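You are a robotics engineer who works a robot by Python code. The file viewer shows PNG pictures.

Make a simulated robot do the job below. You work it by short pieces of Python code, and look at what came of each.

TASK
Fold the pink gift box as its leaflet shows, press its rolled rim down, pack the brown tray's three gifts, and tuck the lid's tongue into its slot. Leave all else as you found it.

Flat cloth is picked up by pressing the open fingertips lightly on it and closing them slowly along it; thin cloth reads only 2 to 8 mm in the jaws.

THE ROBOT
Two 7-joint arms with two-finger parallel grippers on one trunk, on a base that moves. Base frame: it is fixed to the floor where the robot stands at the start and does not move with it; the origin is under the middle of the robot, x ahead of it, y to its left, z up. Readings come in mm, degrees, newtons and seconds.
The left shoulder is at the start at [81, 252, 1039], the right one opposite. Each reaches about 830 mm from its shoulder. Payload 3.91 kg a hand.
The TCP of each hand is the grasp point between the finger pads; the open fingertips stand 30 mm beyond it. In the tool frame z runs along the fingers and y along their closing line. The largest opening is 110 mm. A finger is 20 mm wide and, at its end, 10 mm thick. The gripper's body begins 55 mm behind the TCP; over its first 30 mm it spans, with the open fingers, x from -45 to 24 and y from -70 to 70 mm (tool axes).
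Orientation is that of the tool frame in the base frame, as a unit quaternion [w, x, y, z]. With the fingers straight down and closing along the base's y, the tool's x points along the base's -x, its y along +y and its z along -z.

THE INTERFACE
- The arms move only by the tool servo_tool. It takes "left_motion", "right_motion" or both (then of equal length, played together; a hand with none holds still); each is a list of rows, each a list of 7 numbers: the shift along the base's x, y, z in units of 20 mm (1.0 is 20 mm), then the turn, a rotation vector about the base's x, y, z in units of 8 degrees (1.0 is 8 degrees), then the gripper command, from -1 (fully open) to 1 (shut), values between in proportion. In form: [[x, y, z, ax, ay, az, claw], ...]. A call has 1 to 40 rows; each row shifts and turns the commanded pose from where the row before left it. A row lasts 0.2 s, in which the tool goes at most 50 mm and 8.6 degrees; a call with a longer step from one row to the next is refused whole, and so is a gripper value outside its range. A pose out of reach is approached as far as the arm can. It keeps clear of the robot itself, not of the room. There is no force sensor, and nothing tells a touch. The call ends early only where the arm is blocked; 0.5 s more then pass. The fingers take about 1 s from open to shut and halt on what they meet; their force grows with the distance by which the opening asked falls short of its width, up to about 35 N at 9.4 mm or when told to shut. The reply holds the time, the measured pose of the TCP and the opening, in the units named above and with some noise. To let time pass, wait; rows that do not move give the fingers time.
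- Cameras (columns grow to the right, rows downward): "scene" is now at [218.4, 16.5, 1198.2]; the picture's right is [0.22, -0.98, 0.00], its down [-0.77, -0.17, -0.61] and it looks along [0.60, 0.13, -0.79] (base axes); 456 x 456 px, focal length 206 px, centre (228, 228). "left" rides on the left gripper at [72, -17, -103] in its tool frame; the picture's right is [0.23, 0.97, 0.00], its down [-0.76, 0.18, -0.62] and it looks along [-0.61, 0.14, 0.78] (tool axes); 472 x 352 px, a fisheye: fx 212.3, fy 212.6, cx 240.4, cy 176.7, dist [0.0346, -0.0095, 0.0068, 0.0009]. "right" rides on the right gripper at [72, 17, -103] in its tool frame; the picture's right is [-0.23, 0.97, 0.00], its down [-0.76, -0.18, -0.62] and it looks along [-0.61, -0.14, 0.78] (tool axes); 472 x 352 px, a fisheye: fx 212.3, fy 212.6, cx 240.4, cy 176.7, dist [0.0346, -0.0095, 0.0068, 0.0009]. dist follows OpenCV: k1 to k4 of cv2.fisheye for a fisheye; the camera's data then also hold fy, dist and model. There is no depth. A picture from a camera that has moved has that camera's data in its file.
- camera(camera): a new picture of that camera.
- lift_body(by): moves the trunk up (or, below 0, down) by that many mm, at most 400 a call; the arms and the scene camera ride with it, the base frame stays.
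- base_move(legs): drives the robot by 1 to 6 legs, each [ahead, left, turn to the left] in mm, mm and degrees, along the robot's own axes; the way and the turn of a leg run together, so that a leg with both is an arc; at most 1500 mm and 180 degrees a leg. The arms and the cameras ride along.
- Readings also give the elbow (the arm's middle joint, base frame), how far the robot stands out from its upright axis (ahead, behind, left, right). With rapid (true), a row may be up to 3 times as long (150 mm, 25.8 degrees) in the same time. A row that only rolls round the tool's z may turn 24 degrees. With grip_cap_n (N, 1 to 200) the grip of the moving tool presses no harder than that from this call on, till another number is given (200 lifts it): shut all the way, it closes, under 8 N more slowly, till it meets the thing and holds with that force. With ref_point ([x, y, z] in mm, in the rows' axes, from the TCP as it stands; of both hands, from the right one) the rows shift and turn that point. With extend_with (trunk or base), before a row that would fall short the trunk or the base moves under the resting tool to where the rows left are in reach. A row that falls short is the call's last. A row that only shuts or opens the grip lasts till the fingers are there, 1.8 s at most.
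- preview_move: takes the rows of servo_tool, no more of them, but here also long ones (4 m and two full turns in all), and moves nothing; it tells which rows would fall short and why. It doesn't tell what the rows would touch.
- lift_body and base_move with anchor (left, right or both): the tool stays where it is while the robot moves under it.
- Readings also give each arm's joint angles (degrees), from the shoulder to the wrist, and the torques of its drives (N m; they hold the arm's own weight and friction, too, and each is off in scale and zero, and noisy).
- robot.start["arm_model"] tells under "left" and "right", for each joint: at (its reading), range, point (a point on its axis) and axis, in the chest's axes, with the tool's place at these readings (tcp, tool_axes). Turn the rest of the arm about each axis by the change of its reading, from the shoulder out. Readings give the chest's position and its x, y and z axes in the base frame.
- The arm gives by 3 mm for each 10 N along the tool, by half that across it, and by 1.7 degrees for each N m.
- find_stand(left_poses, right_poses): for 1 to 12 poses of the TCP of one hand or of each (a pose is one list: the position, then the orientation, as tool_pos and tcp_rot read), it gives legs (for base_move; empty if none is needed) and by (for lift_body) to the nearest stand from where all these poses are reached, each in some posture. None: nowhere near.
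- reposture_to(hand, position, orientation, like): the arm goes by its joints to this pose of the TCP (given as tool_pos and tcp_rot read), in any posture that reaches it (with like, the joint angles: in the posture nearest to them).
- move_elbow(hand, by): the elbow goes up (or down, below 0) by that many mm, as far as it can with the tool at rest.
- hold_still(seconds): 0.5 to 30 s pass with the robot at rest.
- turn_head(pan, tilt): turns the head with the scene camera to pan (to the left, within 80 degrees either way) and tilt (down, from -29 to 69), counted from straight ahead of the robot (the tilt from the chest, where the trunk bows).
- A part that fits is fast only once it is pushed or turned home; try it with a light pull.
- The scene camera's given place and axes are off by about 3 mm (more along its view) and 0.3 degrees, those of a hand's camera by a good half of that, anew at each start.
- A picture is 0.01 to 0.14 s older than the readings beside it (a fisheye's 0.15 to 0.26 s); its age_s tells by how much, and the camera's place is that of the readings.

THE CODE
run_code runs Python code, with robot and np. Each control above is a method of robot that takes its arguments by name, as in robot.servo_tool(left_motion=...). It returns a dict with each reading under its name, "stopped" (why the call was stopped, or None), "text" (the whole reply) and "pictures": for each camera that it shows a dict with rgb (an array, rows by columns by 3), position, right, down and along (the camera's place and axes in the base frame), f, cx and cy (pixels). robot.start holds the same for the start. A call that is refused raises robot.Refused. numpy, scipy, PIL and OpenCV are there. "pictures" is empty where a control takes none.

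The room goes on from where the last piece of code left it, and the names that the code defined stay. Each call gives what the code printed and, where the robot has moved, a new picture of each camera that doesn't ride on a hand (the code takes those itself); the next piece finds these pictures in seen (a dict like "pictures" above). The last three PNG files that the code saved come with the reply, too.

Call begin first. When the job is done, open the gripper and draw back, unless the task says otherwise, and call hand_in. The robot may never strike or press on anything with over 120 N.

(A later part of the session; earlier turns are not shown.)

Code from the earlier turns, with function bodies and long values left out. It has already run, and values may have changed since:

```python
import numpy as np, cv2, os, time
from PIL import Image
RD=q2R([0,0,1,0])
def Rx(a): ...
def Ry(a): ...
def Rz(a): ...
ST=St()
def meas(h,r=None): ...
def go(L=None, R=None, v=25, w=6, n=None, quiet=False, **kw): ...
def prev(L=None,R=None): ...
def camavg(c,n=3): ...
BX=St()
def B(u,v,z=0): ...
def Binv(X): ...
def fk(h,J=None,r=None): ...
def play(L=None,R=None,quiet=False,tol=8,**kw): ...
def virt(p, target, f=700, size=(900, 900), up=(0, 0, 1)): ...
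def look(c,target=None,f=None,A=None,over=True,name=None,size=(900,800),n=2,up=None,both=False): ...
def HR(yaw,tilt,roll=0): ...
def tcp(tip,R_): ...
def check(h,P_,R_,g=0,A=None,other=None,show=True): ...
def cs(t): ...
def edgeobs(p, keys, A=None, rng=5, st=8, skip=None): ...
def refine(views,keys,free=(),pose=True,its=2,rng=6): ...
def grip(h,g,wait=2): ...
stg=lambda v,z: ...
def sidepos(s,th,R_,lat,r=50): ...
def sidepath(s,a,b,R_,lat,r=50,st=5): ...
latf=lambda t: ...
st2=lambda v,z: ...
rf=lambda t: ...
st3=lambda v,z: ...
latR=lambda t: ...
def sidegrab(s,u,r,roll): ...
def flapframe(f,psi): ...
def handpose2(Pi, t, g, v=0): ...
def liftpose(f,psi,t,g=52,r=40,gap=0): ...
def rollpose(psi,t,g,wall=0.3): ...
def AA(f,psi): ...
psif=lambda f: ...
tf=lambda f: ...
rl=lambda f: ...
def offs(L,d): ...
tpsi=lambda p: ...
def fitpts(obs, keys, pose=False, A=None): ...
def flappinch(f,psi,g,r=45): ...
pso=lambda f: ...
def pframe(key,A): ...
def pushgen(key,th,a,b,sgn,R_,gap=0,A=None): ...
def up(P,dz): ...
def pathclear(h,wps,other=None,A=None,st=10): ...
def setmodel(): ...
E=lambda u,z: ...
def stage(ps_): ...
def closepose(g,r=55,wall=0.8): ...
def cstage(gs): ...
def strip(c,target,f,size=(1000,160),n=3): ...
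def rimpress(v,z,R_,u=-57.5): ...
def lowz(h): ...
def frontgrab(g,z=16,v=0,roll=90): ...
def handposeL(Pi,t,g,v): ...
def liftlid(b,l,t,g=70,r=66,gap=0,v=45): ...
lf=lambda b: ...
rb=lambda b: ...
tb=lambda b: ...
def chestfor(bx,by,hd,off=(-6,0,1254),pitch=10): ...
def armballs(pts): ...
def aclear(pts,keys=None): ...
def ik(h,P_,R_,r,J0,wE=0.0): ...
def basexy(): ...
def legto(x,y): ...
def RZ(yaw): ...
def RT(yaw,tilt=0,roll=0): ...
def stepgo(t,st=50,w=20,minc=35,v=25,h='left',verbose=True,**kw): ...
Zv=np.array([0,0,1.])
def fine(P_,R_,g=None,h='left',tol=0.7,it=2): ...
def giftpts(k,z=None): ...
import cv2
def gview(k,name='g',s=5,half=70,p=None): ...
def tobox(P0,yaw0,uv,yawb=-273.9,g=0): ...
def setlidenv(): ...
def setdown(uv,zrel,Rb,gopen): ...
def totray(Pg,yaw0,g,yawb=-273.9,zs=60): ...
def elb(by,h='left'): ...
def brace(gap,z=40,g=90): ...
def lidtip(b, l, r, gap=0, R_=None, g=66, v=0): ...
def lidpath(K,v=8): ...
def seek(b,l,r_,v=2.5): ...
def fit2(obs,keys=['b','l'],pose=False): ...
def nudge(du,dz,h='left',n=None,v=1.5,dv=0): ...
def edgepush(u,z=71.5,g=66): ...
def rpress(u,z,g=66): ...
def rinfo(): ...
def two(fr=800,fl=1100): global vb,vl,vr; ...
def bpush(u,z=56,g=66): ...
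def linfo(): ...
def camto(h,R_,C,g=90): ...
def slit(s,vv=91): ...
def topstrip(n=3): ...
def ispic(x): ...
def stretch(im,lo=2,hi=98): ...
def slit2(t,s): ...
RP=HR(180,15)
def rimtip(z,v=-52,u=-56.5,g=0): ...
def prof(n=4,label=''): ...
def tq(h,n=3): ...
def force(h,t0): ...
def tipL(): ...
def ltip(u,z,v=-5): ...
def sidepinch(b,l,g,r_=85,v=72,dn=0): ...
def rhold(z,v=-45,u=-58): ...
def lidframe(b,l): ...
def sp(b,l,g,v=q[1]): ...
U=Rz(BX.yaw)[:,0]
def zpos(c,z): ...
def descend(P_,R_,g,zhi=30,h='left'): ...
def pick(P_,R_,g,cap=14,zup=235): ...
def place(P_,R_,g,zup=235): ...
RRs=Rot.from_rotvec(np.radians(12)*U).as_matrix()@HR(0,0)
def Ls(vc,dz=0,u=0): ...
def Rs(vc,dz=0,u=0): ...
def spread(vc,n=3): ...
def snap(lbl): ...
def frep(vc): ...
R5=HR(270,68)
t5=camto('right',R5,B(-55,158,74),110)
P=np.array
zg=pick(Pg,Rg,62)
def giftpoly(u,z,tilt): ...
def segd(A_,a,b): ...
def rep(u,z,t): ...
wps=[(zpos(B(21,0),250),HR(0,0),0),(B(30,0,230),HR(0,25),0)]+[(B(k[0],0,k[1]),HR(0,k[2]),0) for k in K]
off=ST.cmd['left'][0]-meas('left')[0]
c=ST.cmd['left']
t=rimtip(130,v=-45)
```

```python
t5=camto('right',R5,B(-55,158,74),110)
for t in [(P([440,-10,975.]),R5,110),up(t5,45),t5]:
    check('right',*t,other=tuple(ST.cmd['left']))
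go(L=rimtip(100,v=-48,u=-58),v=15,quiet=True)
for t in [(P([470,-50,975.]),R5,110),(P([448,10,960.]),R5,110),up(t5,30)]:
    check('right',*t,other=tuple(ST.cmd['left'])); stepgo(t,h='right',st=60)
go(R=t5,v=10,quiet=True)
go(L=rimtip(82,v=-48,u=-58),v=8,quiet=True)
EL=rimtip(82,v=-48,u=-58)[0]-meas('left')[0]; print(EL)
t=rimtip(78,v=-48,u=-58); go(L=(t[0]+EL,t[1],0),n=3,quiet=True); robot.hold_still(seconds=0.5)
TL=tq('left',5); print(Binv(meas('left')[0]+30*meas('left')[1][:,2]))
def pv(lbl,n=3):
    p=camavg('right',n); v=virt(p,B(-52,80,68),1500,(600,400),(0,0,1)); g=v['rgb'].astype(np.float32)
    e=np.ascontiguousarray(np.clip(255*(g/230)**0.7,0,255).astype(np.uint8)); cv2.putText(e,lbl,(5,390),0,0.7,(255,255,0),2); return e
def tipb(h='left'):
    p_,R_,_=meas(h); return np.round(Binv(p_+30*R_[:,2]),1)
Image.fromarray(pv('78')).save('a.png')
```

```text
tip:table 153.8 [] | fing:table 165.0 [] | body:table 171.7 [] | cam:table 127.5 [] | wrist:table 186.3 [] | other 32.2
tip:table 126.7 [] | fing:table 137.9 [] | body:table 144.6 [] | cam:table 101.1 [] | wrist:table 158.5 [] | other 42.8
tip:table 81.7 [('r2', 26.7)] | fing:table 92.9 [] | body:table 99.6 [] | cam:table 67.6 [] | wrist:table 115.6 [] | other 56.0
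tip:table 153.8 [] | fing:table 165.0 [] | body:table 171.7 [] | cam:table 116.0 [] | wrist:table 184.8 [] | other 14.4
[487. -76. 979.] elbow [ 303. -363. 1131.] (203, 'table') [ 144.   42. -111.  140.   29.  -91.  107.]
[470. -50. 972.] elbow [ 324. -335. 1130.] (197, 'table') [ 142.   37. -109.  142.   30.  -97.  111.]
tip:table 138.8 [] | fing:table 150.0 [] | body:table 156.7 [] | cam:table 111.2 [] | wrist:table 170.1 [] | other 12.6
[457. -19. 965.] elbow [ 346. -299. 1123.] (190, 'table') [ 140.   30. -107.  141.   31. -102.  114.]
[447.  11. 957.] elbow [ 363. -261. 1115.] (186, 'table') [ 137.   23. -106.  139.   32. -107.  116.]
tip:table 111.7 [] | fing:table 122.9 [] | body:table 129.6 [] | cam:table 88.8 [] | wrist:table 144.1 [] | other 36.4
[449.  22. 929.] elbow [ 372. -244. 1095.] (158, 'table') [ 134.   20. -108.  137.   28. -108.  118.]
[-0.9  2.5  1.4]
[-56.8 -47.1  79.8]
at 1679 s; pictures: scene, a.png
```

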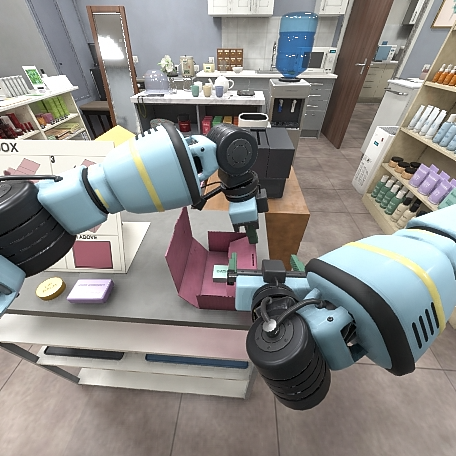

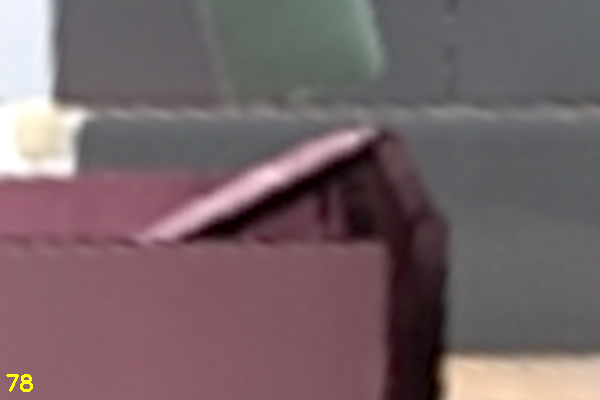

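```python
def pr(z,u=-61,v=-48,n=2):
    t=rimtip(z,v=v,u=u); go(L=(t[0]+EL,t[1],0),n=n,quiet=True,tol=20); robot.hold_still(seconds=0.5)
    F=Rz(BX.yaw).T@force('left',TL)[:3]; print(z,u,'tip',tipb(),'F',np.round(F,1)); return pv(f'{z} F{F[2]:.0f}')
ims=[pr(z) for z in(74,71,68,65)]
Image.fromarray(np.vstack([np.hstack(ims[:2]),np.hstack(ims[2:])])).save('a.png')
```

```text
74 -61 tip [-61.5 -46.9  75.3] F [-0.6 -0.7 -0.2]
71 -61 tip [-60.6 -47.8  74.7] F [-0.   0.5 -3. ]
68 -61 tip [-60.6 -47.7  74.4] F [ 0.3  0.9 -7.3]
65 -61 tip [-60.8 -47.6  74.2] F [ -0.    0.3 -12.2]
at 1684 s; pictures: scene, a.png
```

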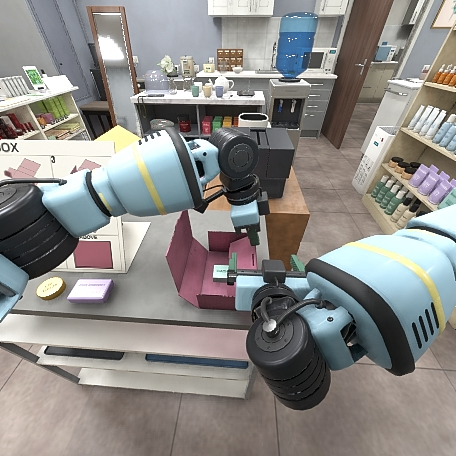

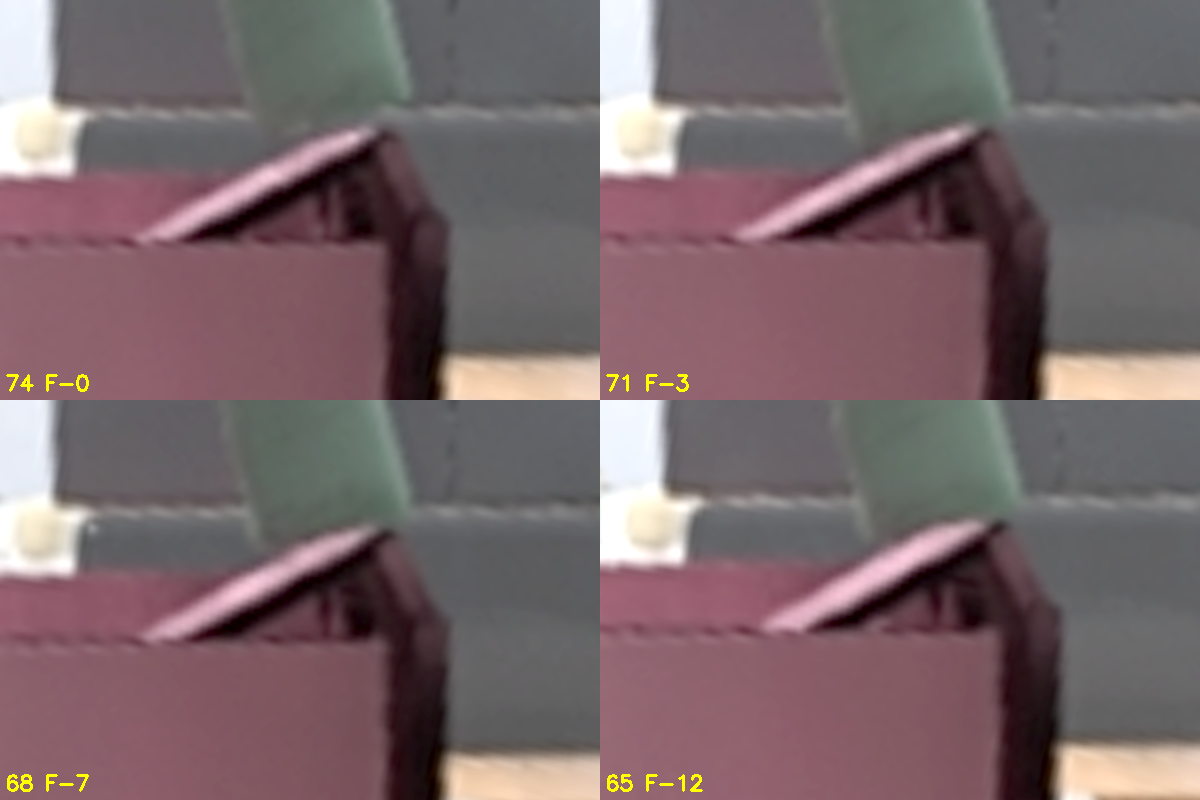

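```python
ims=[pr(72),pr(80)]
import linecache
src={k:''.join(v[2]) for k,v in linecache.cache.items() if str(k).startswith('code') and len(v)>2}
ks=sorted(src,key=lambda s:int(''.join(c for c in s if c.isdigit()) or 0)); print(len(ks),ks[:3],ks[-3:])
for k in ks:
    s=src[k]
    if any(w in s for w in('sidegrab',"'sL'",'sL=','rimtip','frontgrab')): print(k,len(s),[w for w in('sidegrab',"'sL'",'sL=','rimtip','frontgrab') if w in s])
```

```text
72 -61 tip [-60.4 -47.8  73.4] F [-0.6 -1.1  0.8]
80 -61 tip [-61.1 -46.9  81. ] F [-0.2  0.1  0.8]
206 ['code0', 'code1', 'code2'] ['code203', 'code204', 'code205']
code19 3545 ['sL=']
code28 2736 ["'sL'"]
code33 936 ['sL=']
code34 428 ['sL=']
code35 321 ['sL=']
code36 274 ['sL=']
code37 497 ['sL=']
code38 271 ['sL=']
code39 802 ["'sL'"]
code41 505 ['sidegrab', "'sL'"]
code55 481 ['sL=']
code56 723 ["'sL'", 'sL=']
code57 815 ['sL=']
code58 284 ["'sL'"]
code70 499 ['sL=']
code71 789 ["'sL'"]
code76 1324 ['frontgrab']
code83 484 ["'sL'"]
code85 747 ["'sL'", 'sL=', 'frontgrab']
code89 634 ['sL=']
code136 584 ["'sL'"]
code160 307 ['frontgrab']
code162 455 ['rimtip']
code163 612 ['rimtip']
code164 1061 ['rimtip']
code165 614 ['rimtip']
code166 601 ['rimtip']
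code171 1248 ["'sL'"]
code175 910 ["'sL'"]
code177 1022 ["'sL'"]
code183 828 ['sidegrab', 'rimtip', 'frontgrab']
code184 393 ['sidegrab', 'rimtip', 'frontgrab']
code187 247 ["'sL'"]
code188 469 ["'sL'"]
code193 900 ["'sL'"]
code194 454 ['sL=']
code202 532 ['rimtip']
code203 1002 ['rimtip']
code204 357 ['rimtip']
code205 427 ['sidegrab', "'sL'", 'sL=', 'rimtip', 'frontgrab']
at 1686 s; pictures: scene
```

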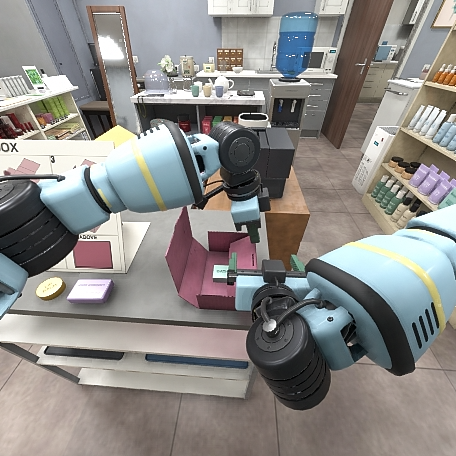

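```python
go(L=rimtip(200,v=-55,u=-50),v=20,quiet=True)
print(check('left',*ST.cmd['left'],other=t5,show=False)['other'])
lw=[(zpos(B(-20,-50),270),HR(180,0),50),(zpos(B(120,-10),280),HR(180,0),50),(zpos(B(170,50),260),HR(180,0),50)]
pathclear('left',lw,t5); prev(L=lw)
for w in lw: stepgo(w,st=80,verbose=False)
print(aclear(fk('left')[0]))
HLp=tuple(ST.cmd['left'])
def Rout(vc,u=-25,z=57): return (tcp(B(u,-(vc+10*np.cos(np.radians(12))),z),RRs),RRs,0)
rw=[up(t5,45),(B(-70,50,200),HR(270,50),60),(B(-50,0,215),HR(310,15),0),up(Rout(105),100),up(Rout(105),30),Rout(100)]
pathclear('right',rw,HLp); prev(R=rw)
```

```text
111.3
path: box (1000000000.0, None) env (139.9, 'tip', 'leaf', 2) other 113.1
every row is in reach
(203, 'leaf')
path: box (13.0, 'tip', 'sR', 5) env (54.9, 'tip', 'table', 5) other 121.7
every row is in reach
at 1693 s; pictures: scene
```

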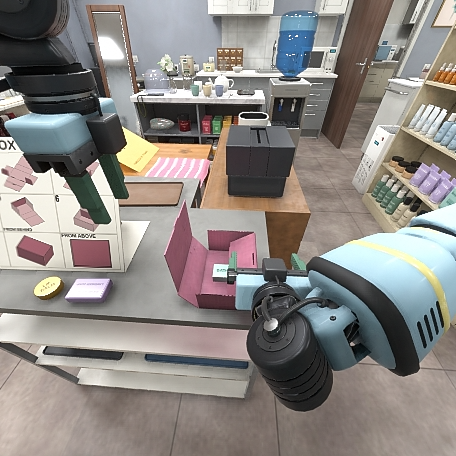

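```python
for w in rw[:4]: stepgo(w,h='right',st=70,w=25,verbose=False)
print(aclear(fk('right')[0]))
vr=look('right',B(-20,0,40),f=1100,over=True,name='a',n=3,up=U)
go(R=rw[4],v=15,quiet=True); go(R=rw[5],v=10); print(aclear(fk('right')[0]))
TH=18; GD=50
RLd=Rz(BX.yaw)@Rx(-TH)@Rz(180)@Ry(-8)@RD
print(np.round(Rz(BX.yaw).T@RLd,2))
def Ldd(vA,zB,u=-60,g=GD):
    c,s=np.cos(np.radians(TH)),np.sin(np.radians(TH))
    return (tcp(B(u,vA-g/2*c,zB-g/2*s),RLd),RLd,g)
HRp=tuple(ST.cmd['right'])
lw2=[(zpos(B(120,50),270),HR(180,0),GD),(zpos(B(-40,60),260),HR(180,0),GD),Ldd(97,150),Ldd(97,80)]
pathclear('left',lw2,HRp); prev(L=lw2+[Ldd(82,60)])
check('left',*Ldd(83,69),other=Rout(83))
```

```text
(178, 'machine')
right pos [599.9  60.7 884.3] err [-2.1 -0.2 -2.7] roterr [-0.1 -0.4 -0.5] open 0.0 J [ 126.   -2.  -90.   38.  100. -100.  -45.]
clock 1703.6 stopped None
(129, 'machine')
[[ 1.  -0.  -0.1]
 [-0.  -0.9 -0.3]
 [-0.1  0.3 -0.9]]
path: box (6.1, 'tip', 'r1', 3) env (60.1, 'tip', 'table', 3) other 90.4
every row is in reach
tip:table 49.1 [('eL', -0.9), ('r2', -0.8)] | fing:table 76.2 [('sL', 11.7), ('eL', 13.4)] | body:table 123.3 [] | cam:table 156.7 [] | wrist:table 181.9 [] | other 63.6
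at 1704 s; pictures: scene, a.png
```

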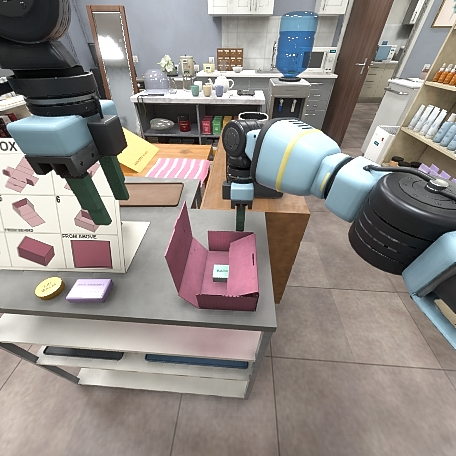

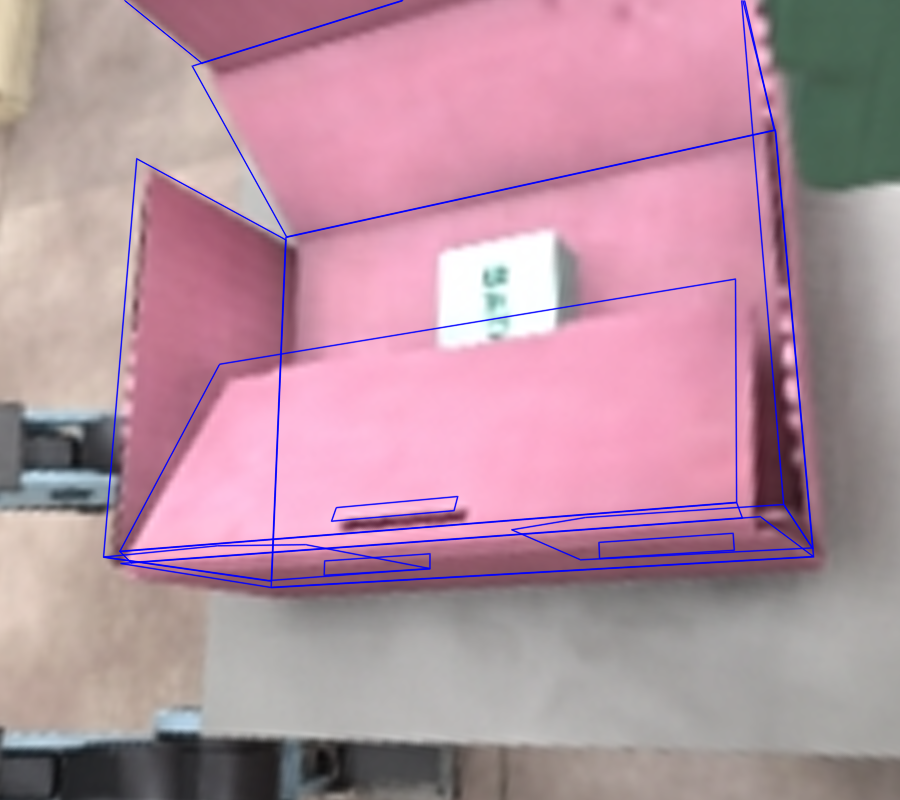

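```python
for w in lw2[:3]: stepgo(w,st=80,verbose=False)
go(L=Ldd(99,90),v=12); print(aclear(fk('left')[0]))
robot.hold_still(seconds=0.7)
vr=look('right',B(-30,0,45),f=800,over=True,name='a',n=4,up=U,size=(1100,800))
vl=look('left',B(-40,30,45),f=800,over=True,name='b',n=4,up=U,size=(1100,800))
vs=look('scene',B(0,0,30),f=1500,over=True,name='c',n=3)
```

```text
left pos [400.9  39.8 909.6] err [ 0.7 -0.8 -1.6] roterr [0.2 0.2 0.1] open 49.8 J [140.  10. -97. 113.  84. -76.  11.]
clock 1711.2 stopped None
(204, 'leaf')
at 1712 s; pictures: scene, a.png, b.png, c.png
```

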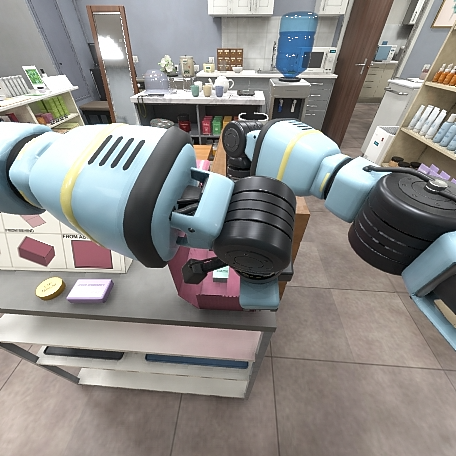

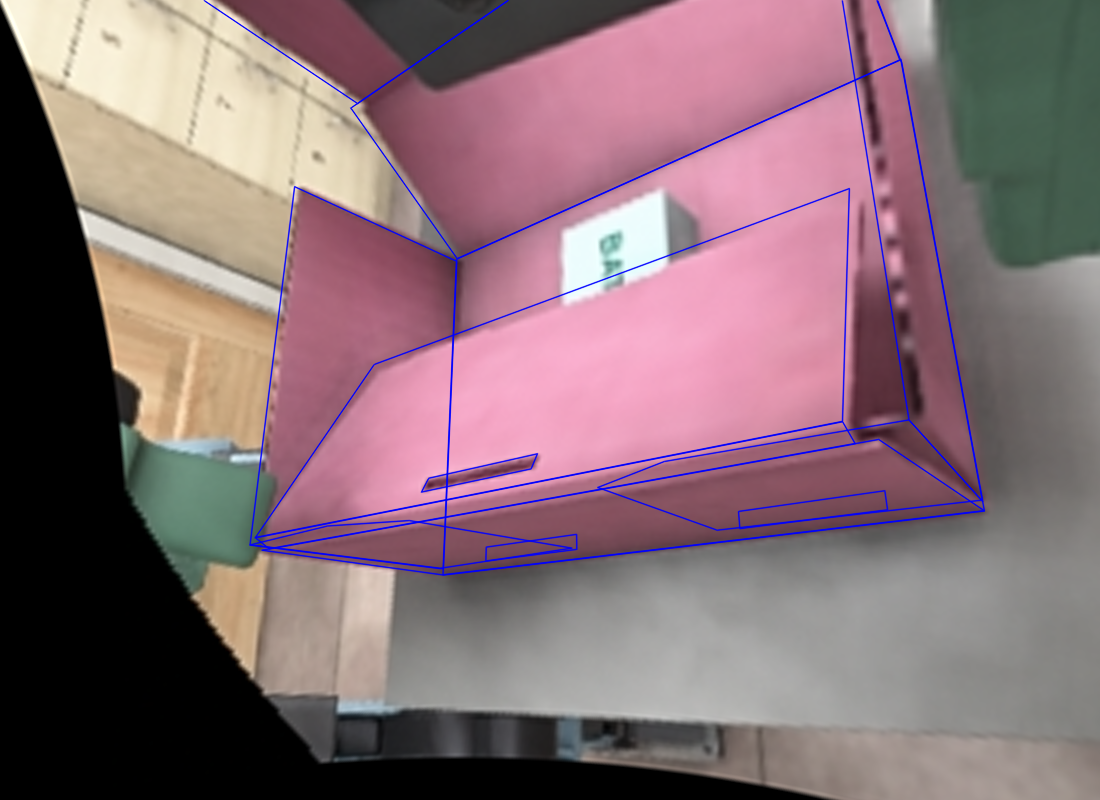

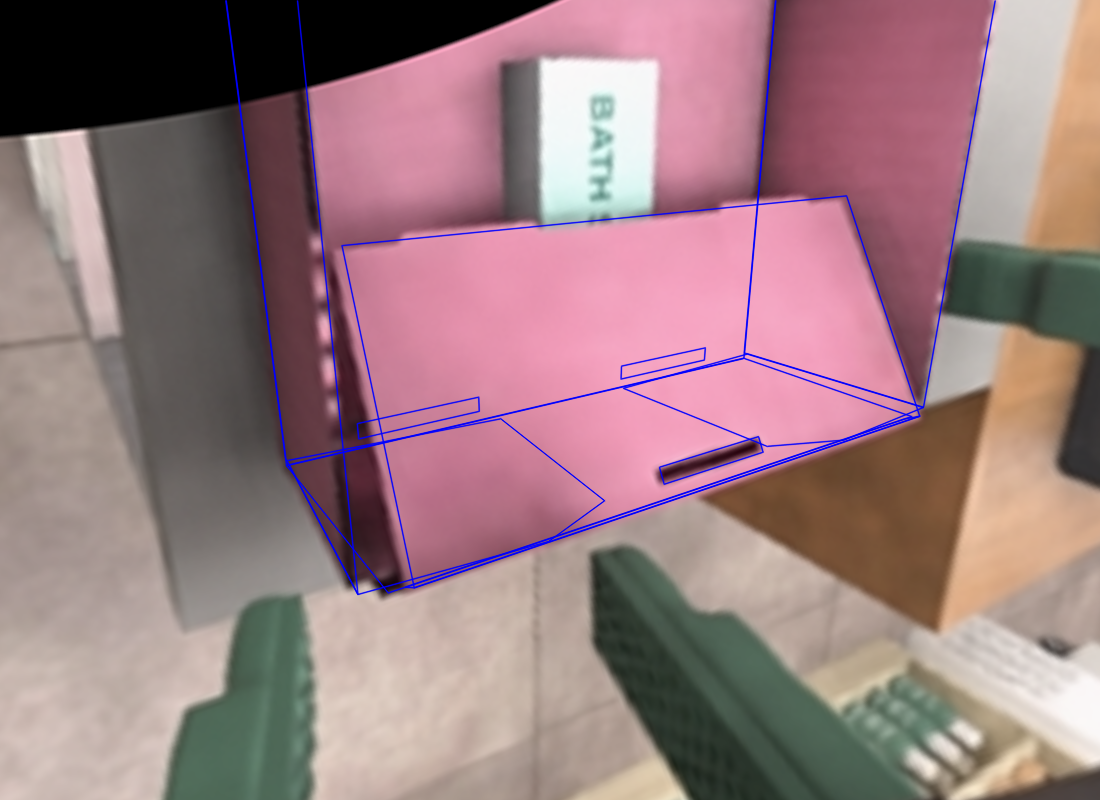

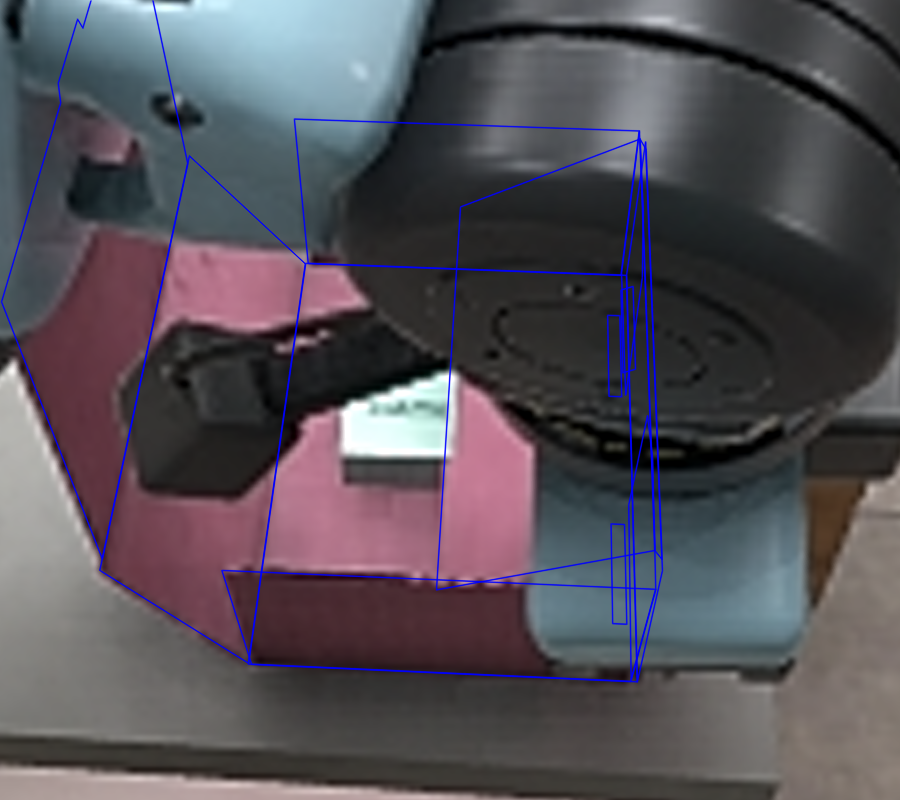

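```python
Rb=Rz(BX.yaw)
go(L=Ldd(96,79),R=Rout(95),v=5,quiet=True); robot.hold_still(seconds=0.5)
oL=Ldd(96,79)[0]-meas('left')[0]; oR=Rout(95)[0]-meas('right')[0]; print(oL,oR)
TL=tq('left',5); TR=tq('right',5)
def st(vA,vR,zB,u=-60,n=3,hold=0.5):
    a=Ldd(vA,zB,u); b=Rout(vR)
    go(L=(a[0]+oL,a[1],GD),R=(b[0]+oR,b[1],0),n=n,quiet=True,tol=25); robot.hold_still(seconds=hold)
    eL=Rb.T@(meas('left')[0]-a[0]); eR=Rb.T@(meas('right')[0]-b[0])
    FL=Rb.T@force('left',TL)[:3]; FR=Rb.T@force('right',TR)[:3]
    print((vA,vR,zB,u),'vA',round(vA+eL[1],1),'zB',round(zB+eL[2],1),'u',round(u+eL[0],1),'vR',round(vR-eR[1],1),'FL',np.round(FL,1),'FR',np.round(FR,1),'open',meas('left')[2]); return FL
def sn(lbl):
    a=virt(camavg('left',2),B(-40,20,45),520,(620,420),U)['rgb']; b=virt(camavg('right',2),B(-35,-10,50),520,(620,420),U)['rgb']
    im=np.ascontiguousarray(np.hstack([a,b])); cv2.putText(im,lbl,(5,410),0,0.7,(255,255,0),2); return im
ims=[]
for vv in(88,85,82.5):
    st(vv,vv,79); ims.append(sn(str(vv)))
Image.fromarray(np.vstack(ims)).save('a.png')
```

```text
[-1.3  2.   0. ] [ 2.4 -0.1  1.3]
(88, 88, 79, -60) vA 87.3 zB 79.6 u -60.8 vR 88.7 FL [ 0.7 -1.1  0.2] FR [-0.6  0.4  1.1] open 49.8
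(85, 85, 79, -60) vA 84.2 zB 79.4 u -60.0 vR 84.7 FL [ 0.6 -0.7  0.4] FR [-0.5  0.4  0.1] open 49.8
(82.5, 82.5, 79, -60) vA 83.9 zB 78.3 u -58.1 vR 84.6 FL [ 0.4 -1.1  0.8] FR [-0.6  1.1 -0.3] open 49.8
at 1718 s; pictures: scene, a.png
```

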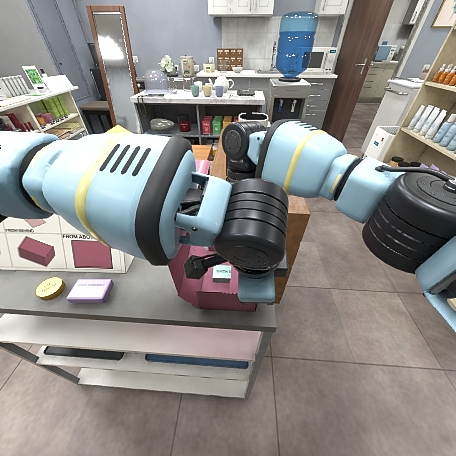

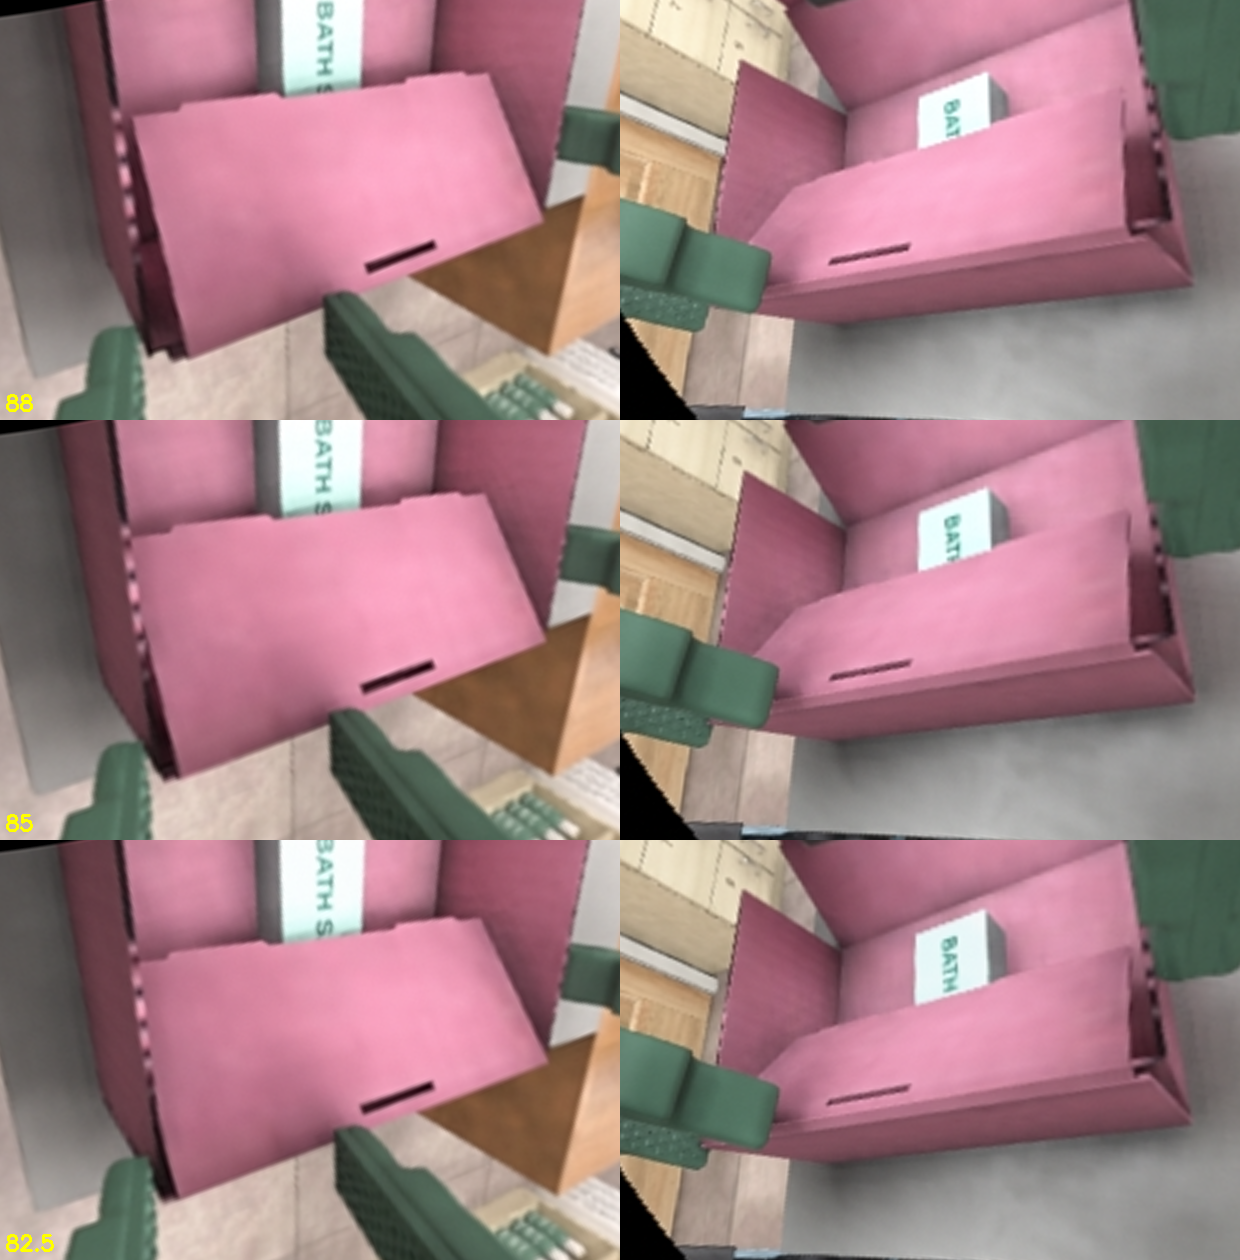

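```python
ims=[]
st(80.5,80.5,76,u=-61); ims.append(sn('80.5/76'))
for z in(72,68,64,60,56):
    F=st(80.5,80.5,z,u=-61); ims.append(sn(f'{z} F{F[2]:.0f}'))
    if F[2]<-25: break
Image.fromarray(np.vstack(ims[:3])).save('a.png'); Image.fromarray(np.vstack(ims[3:])).save('b.png')
```

```text
(80.5, 80.5, 76, -61) vA 80.4 zB 77.0 u -59.7 vR 82.6 FL [ 0.7 -0.9  0.4] FR [ 0.6  0.1 -1.1] open 49.8
(80.5, 80.5, 72, -61) vA 80.1 zB 73.4 u -61.5 vR 82.5 FL [-0.8 -1.2 -1.4] FR [-0.3  0.6  0.3] open 49.8
(80.5, 80.5, 68, -61) vA 81.1 zB 71.0 u -60.0 vR 82.4 FL [ 1.7 -0.7 -7.8] FR [0.3 0.8 0.4] open 50.3
(80.5, 80.5, 64, -61) vA 81.4 zB 71.0 u -62.9 vR 82.2 FL [ -0.5  -1.3 -14.7] FR [0.6 1.6 1. ] open 50.3
(80.5, 80.5, 60, -61) vA 81.5 zB 69.3 u -63.0 vR 80.7 FL [ -1.1  -1.6 -19.8] FR [ 1.6  1.7 -0.1] open 50.5
(80.5, 80.5, 56, -61) vA 82.7 zB 68.1 u -63.3 vR 80.5 FL [  0.3  -1.5 -24.1] FR [0.4 2.5 1.5] open 50.8
at 1726 s; pictures: scene, a.png, b.png
```

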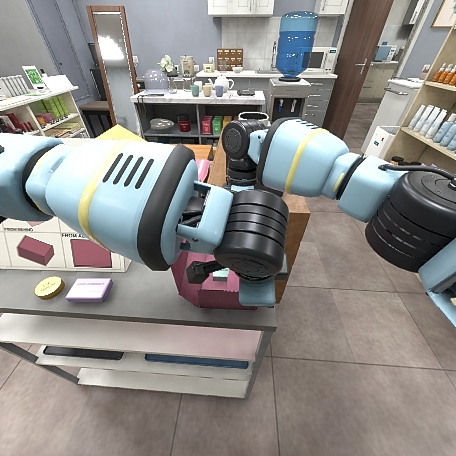

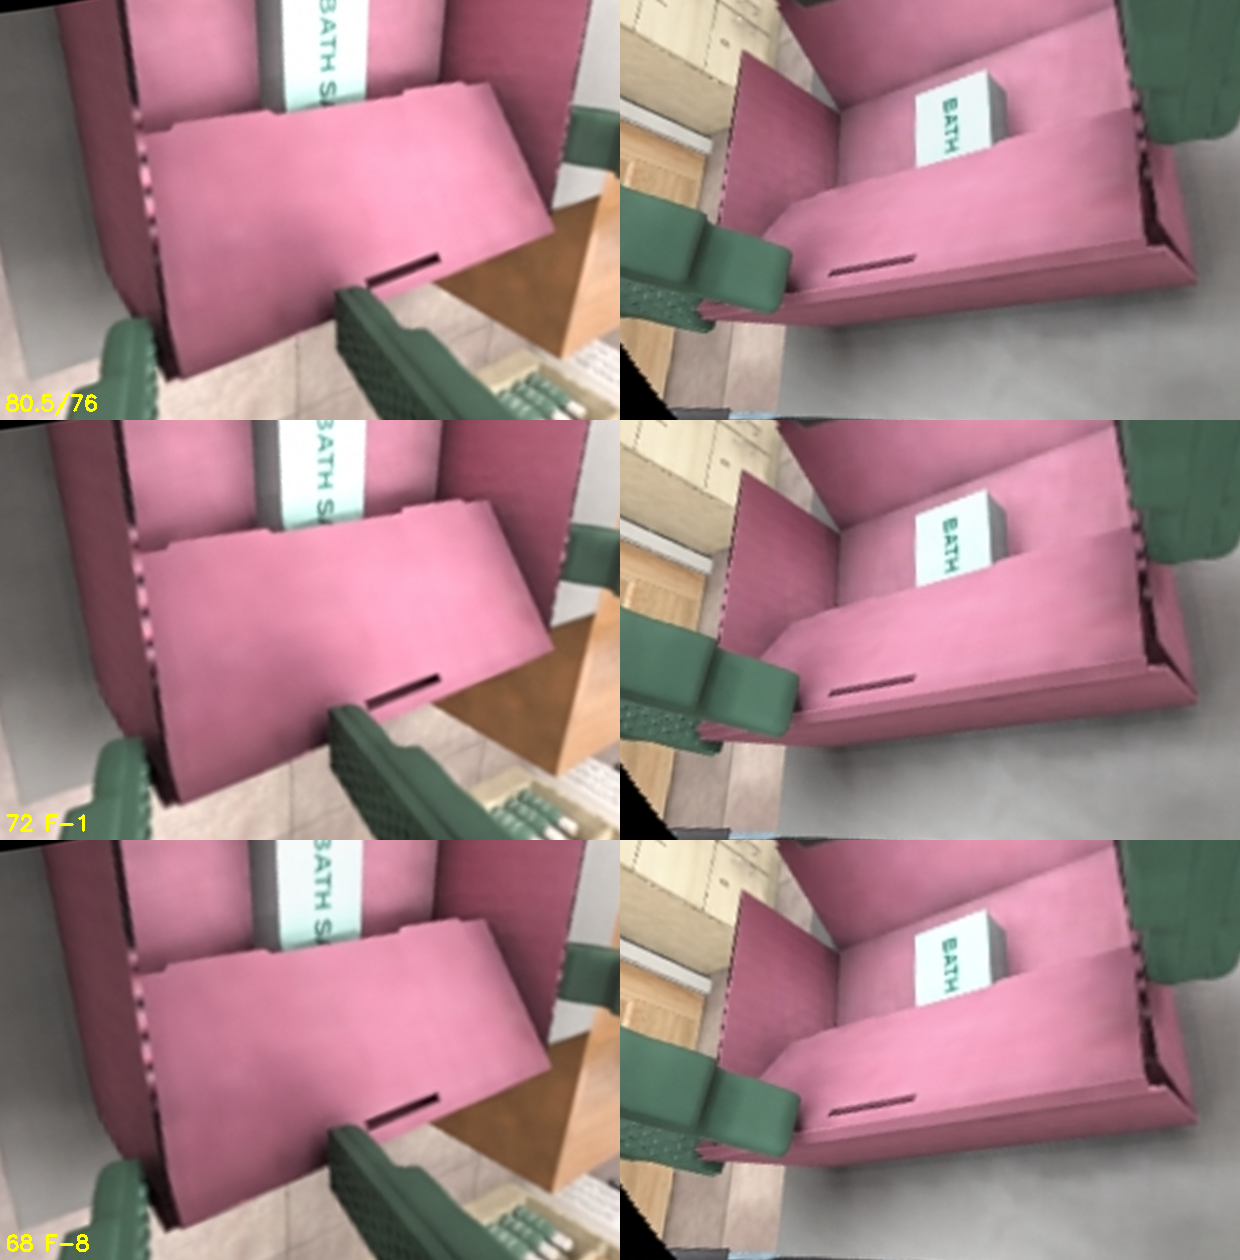

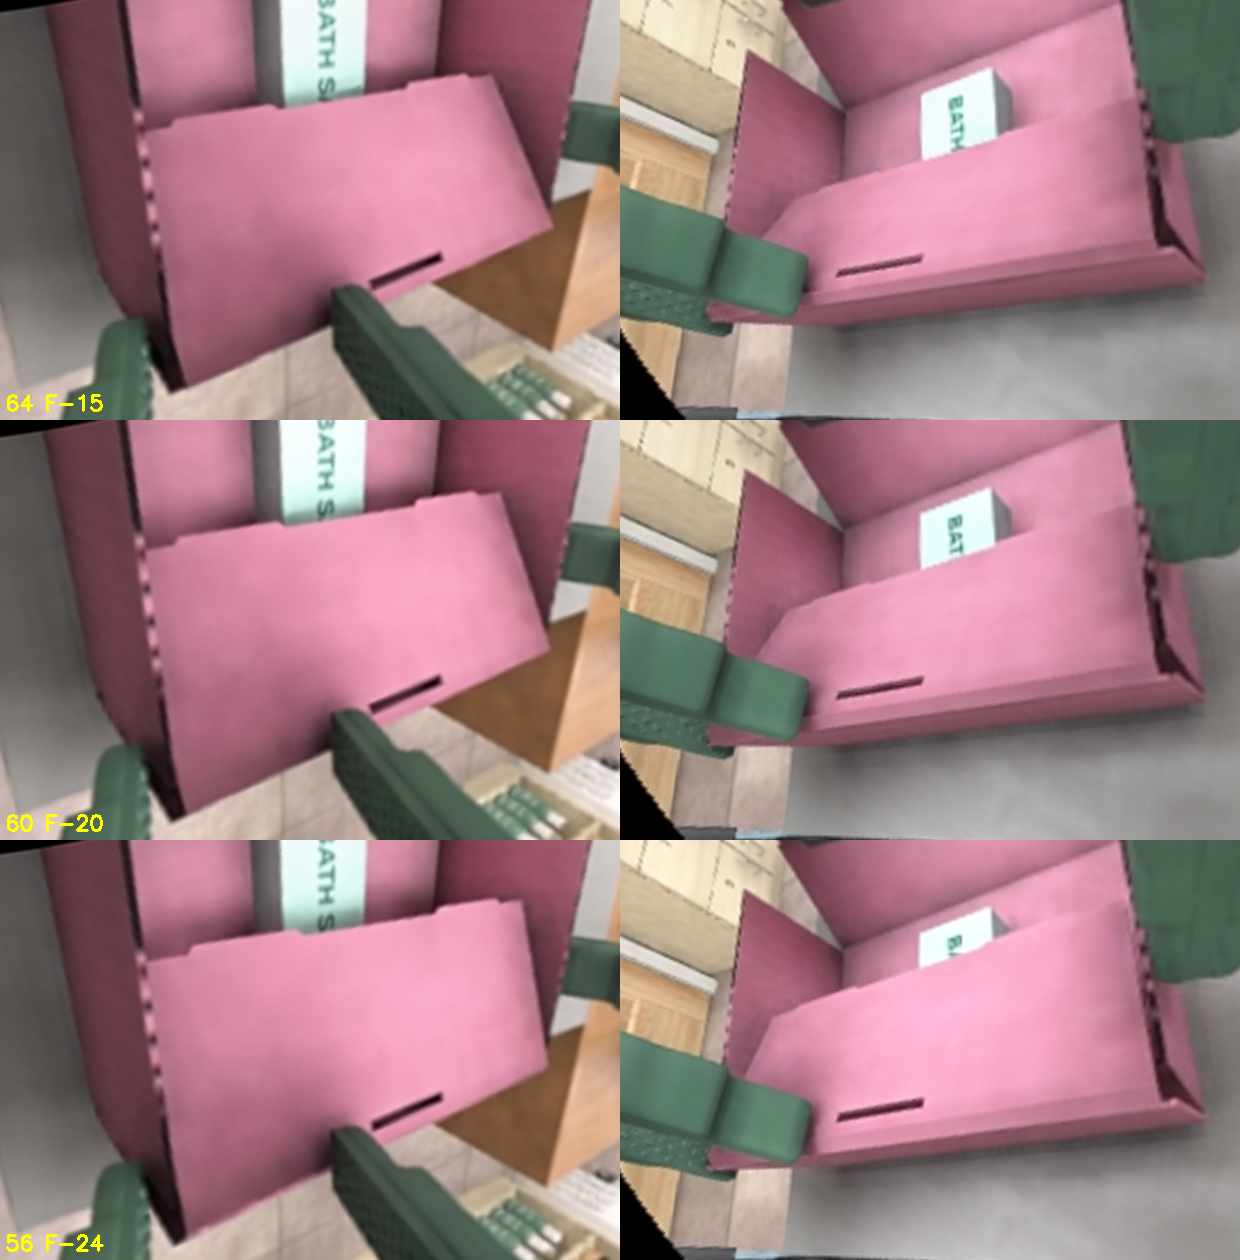

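```python
pr_=camavg('right',6); print(Binv(pr_['position']))
vz=virt(pr_,B(-52,-72,60),2600,(900,800),U); Image.fromarray(vz['rgb']).save('a.png')
vr=virt(pr_,B(-30,0,45),800,(1100,800),U); Image.fromarray(vr['rgb']).save('b.png')
pl_=camavg('left',6); print(Binv(pl_['position']))
vl=virt(pl_,B(-40,30,45),800,(1100,800),U); Image.fromarray(vl['rgb']).save('c.png')
```

```text
[-95.6 -99.9 190.4]
[ 27.7 111.8 170.8]
at 1726 s; pictures: a.png, b.png, c.png
```

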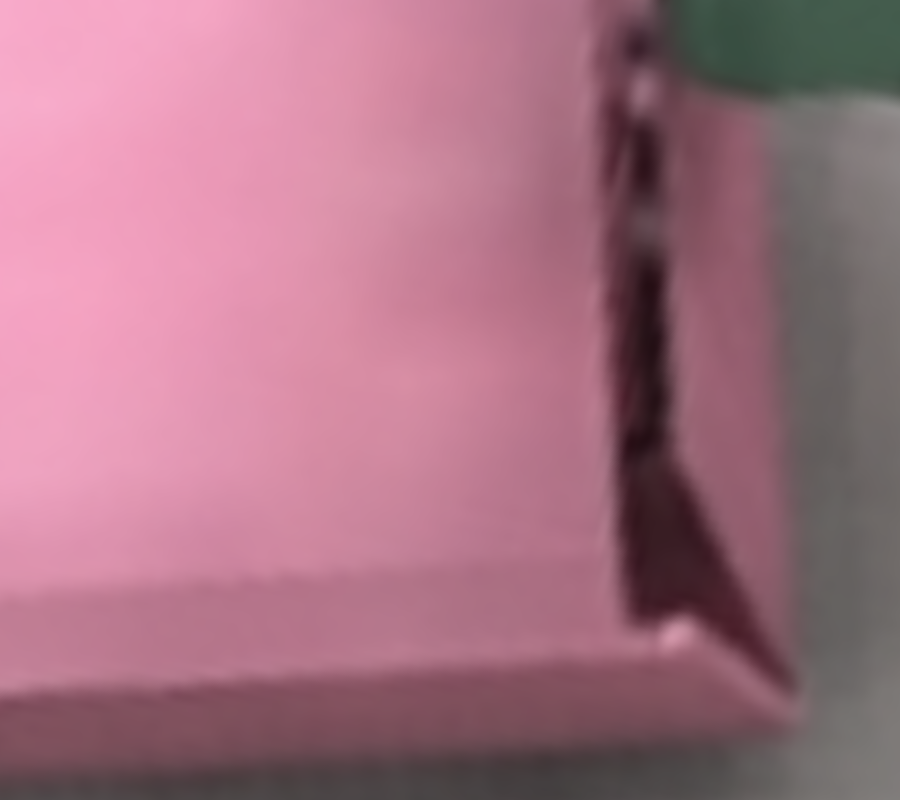

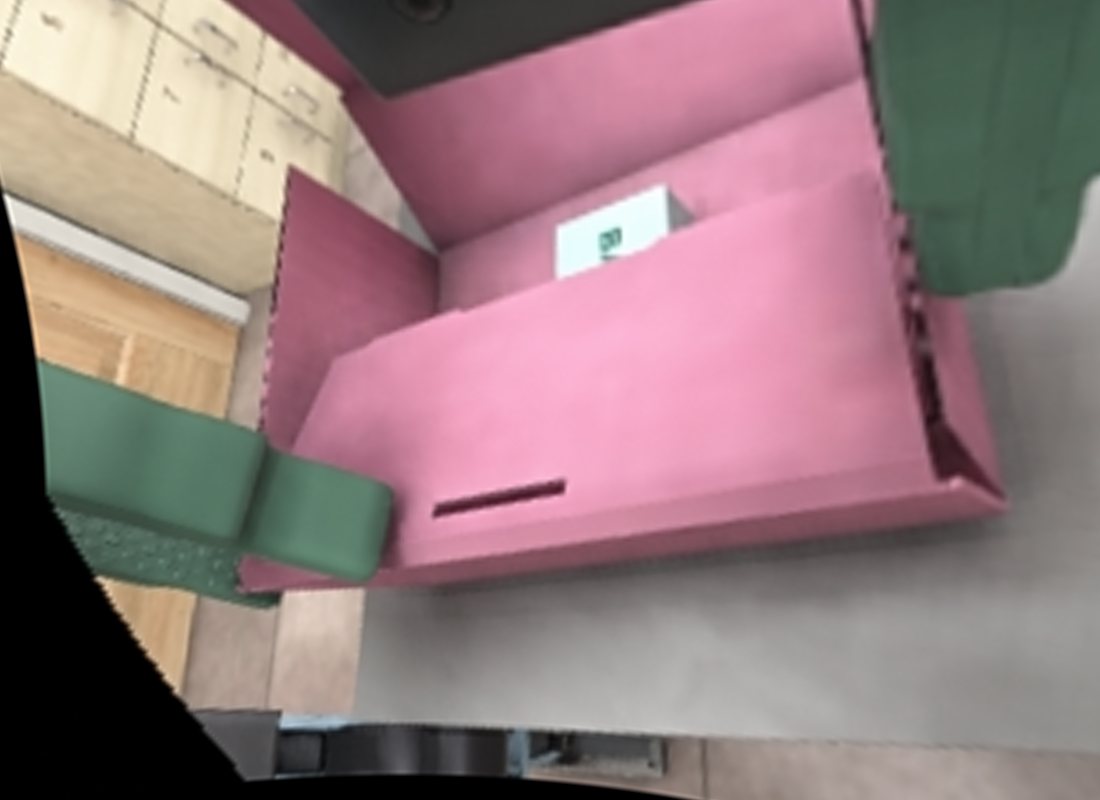

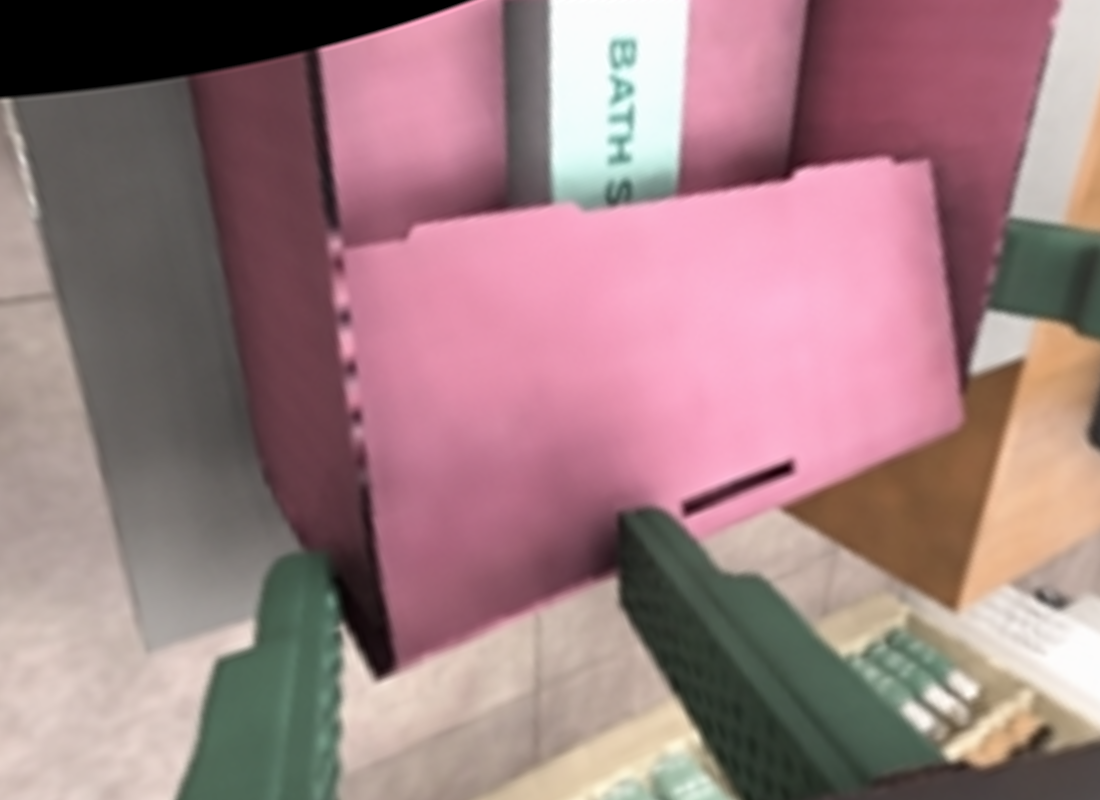

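```python
def sz(lbl):
    p=camavg('right',3)
    a=virt(p,B(-55,-72,62),1900,(500,420),U)['rgb']; b=virt(p,B(-35,-10,50),520,(620,420),U)['rgb']
    im=np.ascontiguousarray(np.hstack([a,b])); cv2.putText(im,lbl,(5,410),0,0.7,(255,255,0),2); return im
ims=[]
for u_,z in((-58,61),(-55,63),(-52,63)):
    F=st(80.5,80.5,z,u=u_); ims.append(sz(f'u{u_} z{z} F{F[0]:.0f},{F[2]:.0f}'))
Image.fromarray(np.vstack(ims)).save('a.png')
```

```text
(80.5, 80.5, 61, -58) vA 81.7 zB 70.3 u -58.8 vR 80.7 FL [  0.   -1.  -15.7] FR [ 1.  -0.7 -1.2] open 50.5
(80.5, 80.5, 63, -55) vA 80.9 zB 70.1 u -56.8 vR 80.9 FL [  1.7  -1.1 -10. ] FR [-0.1  0.2  0.9] open 50.1
(80.5, 80.5, 63, -52) vA 80.5 zB 69.2 u -52.3 vR 80.8 FL [  2.5  -2.6 -11.2] FR [ 0.  -0.1  0.1] open 50.1
at 1731 s; pictures: scene, a.png
```

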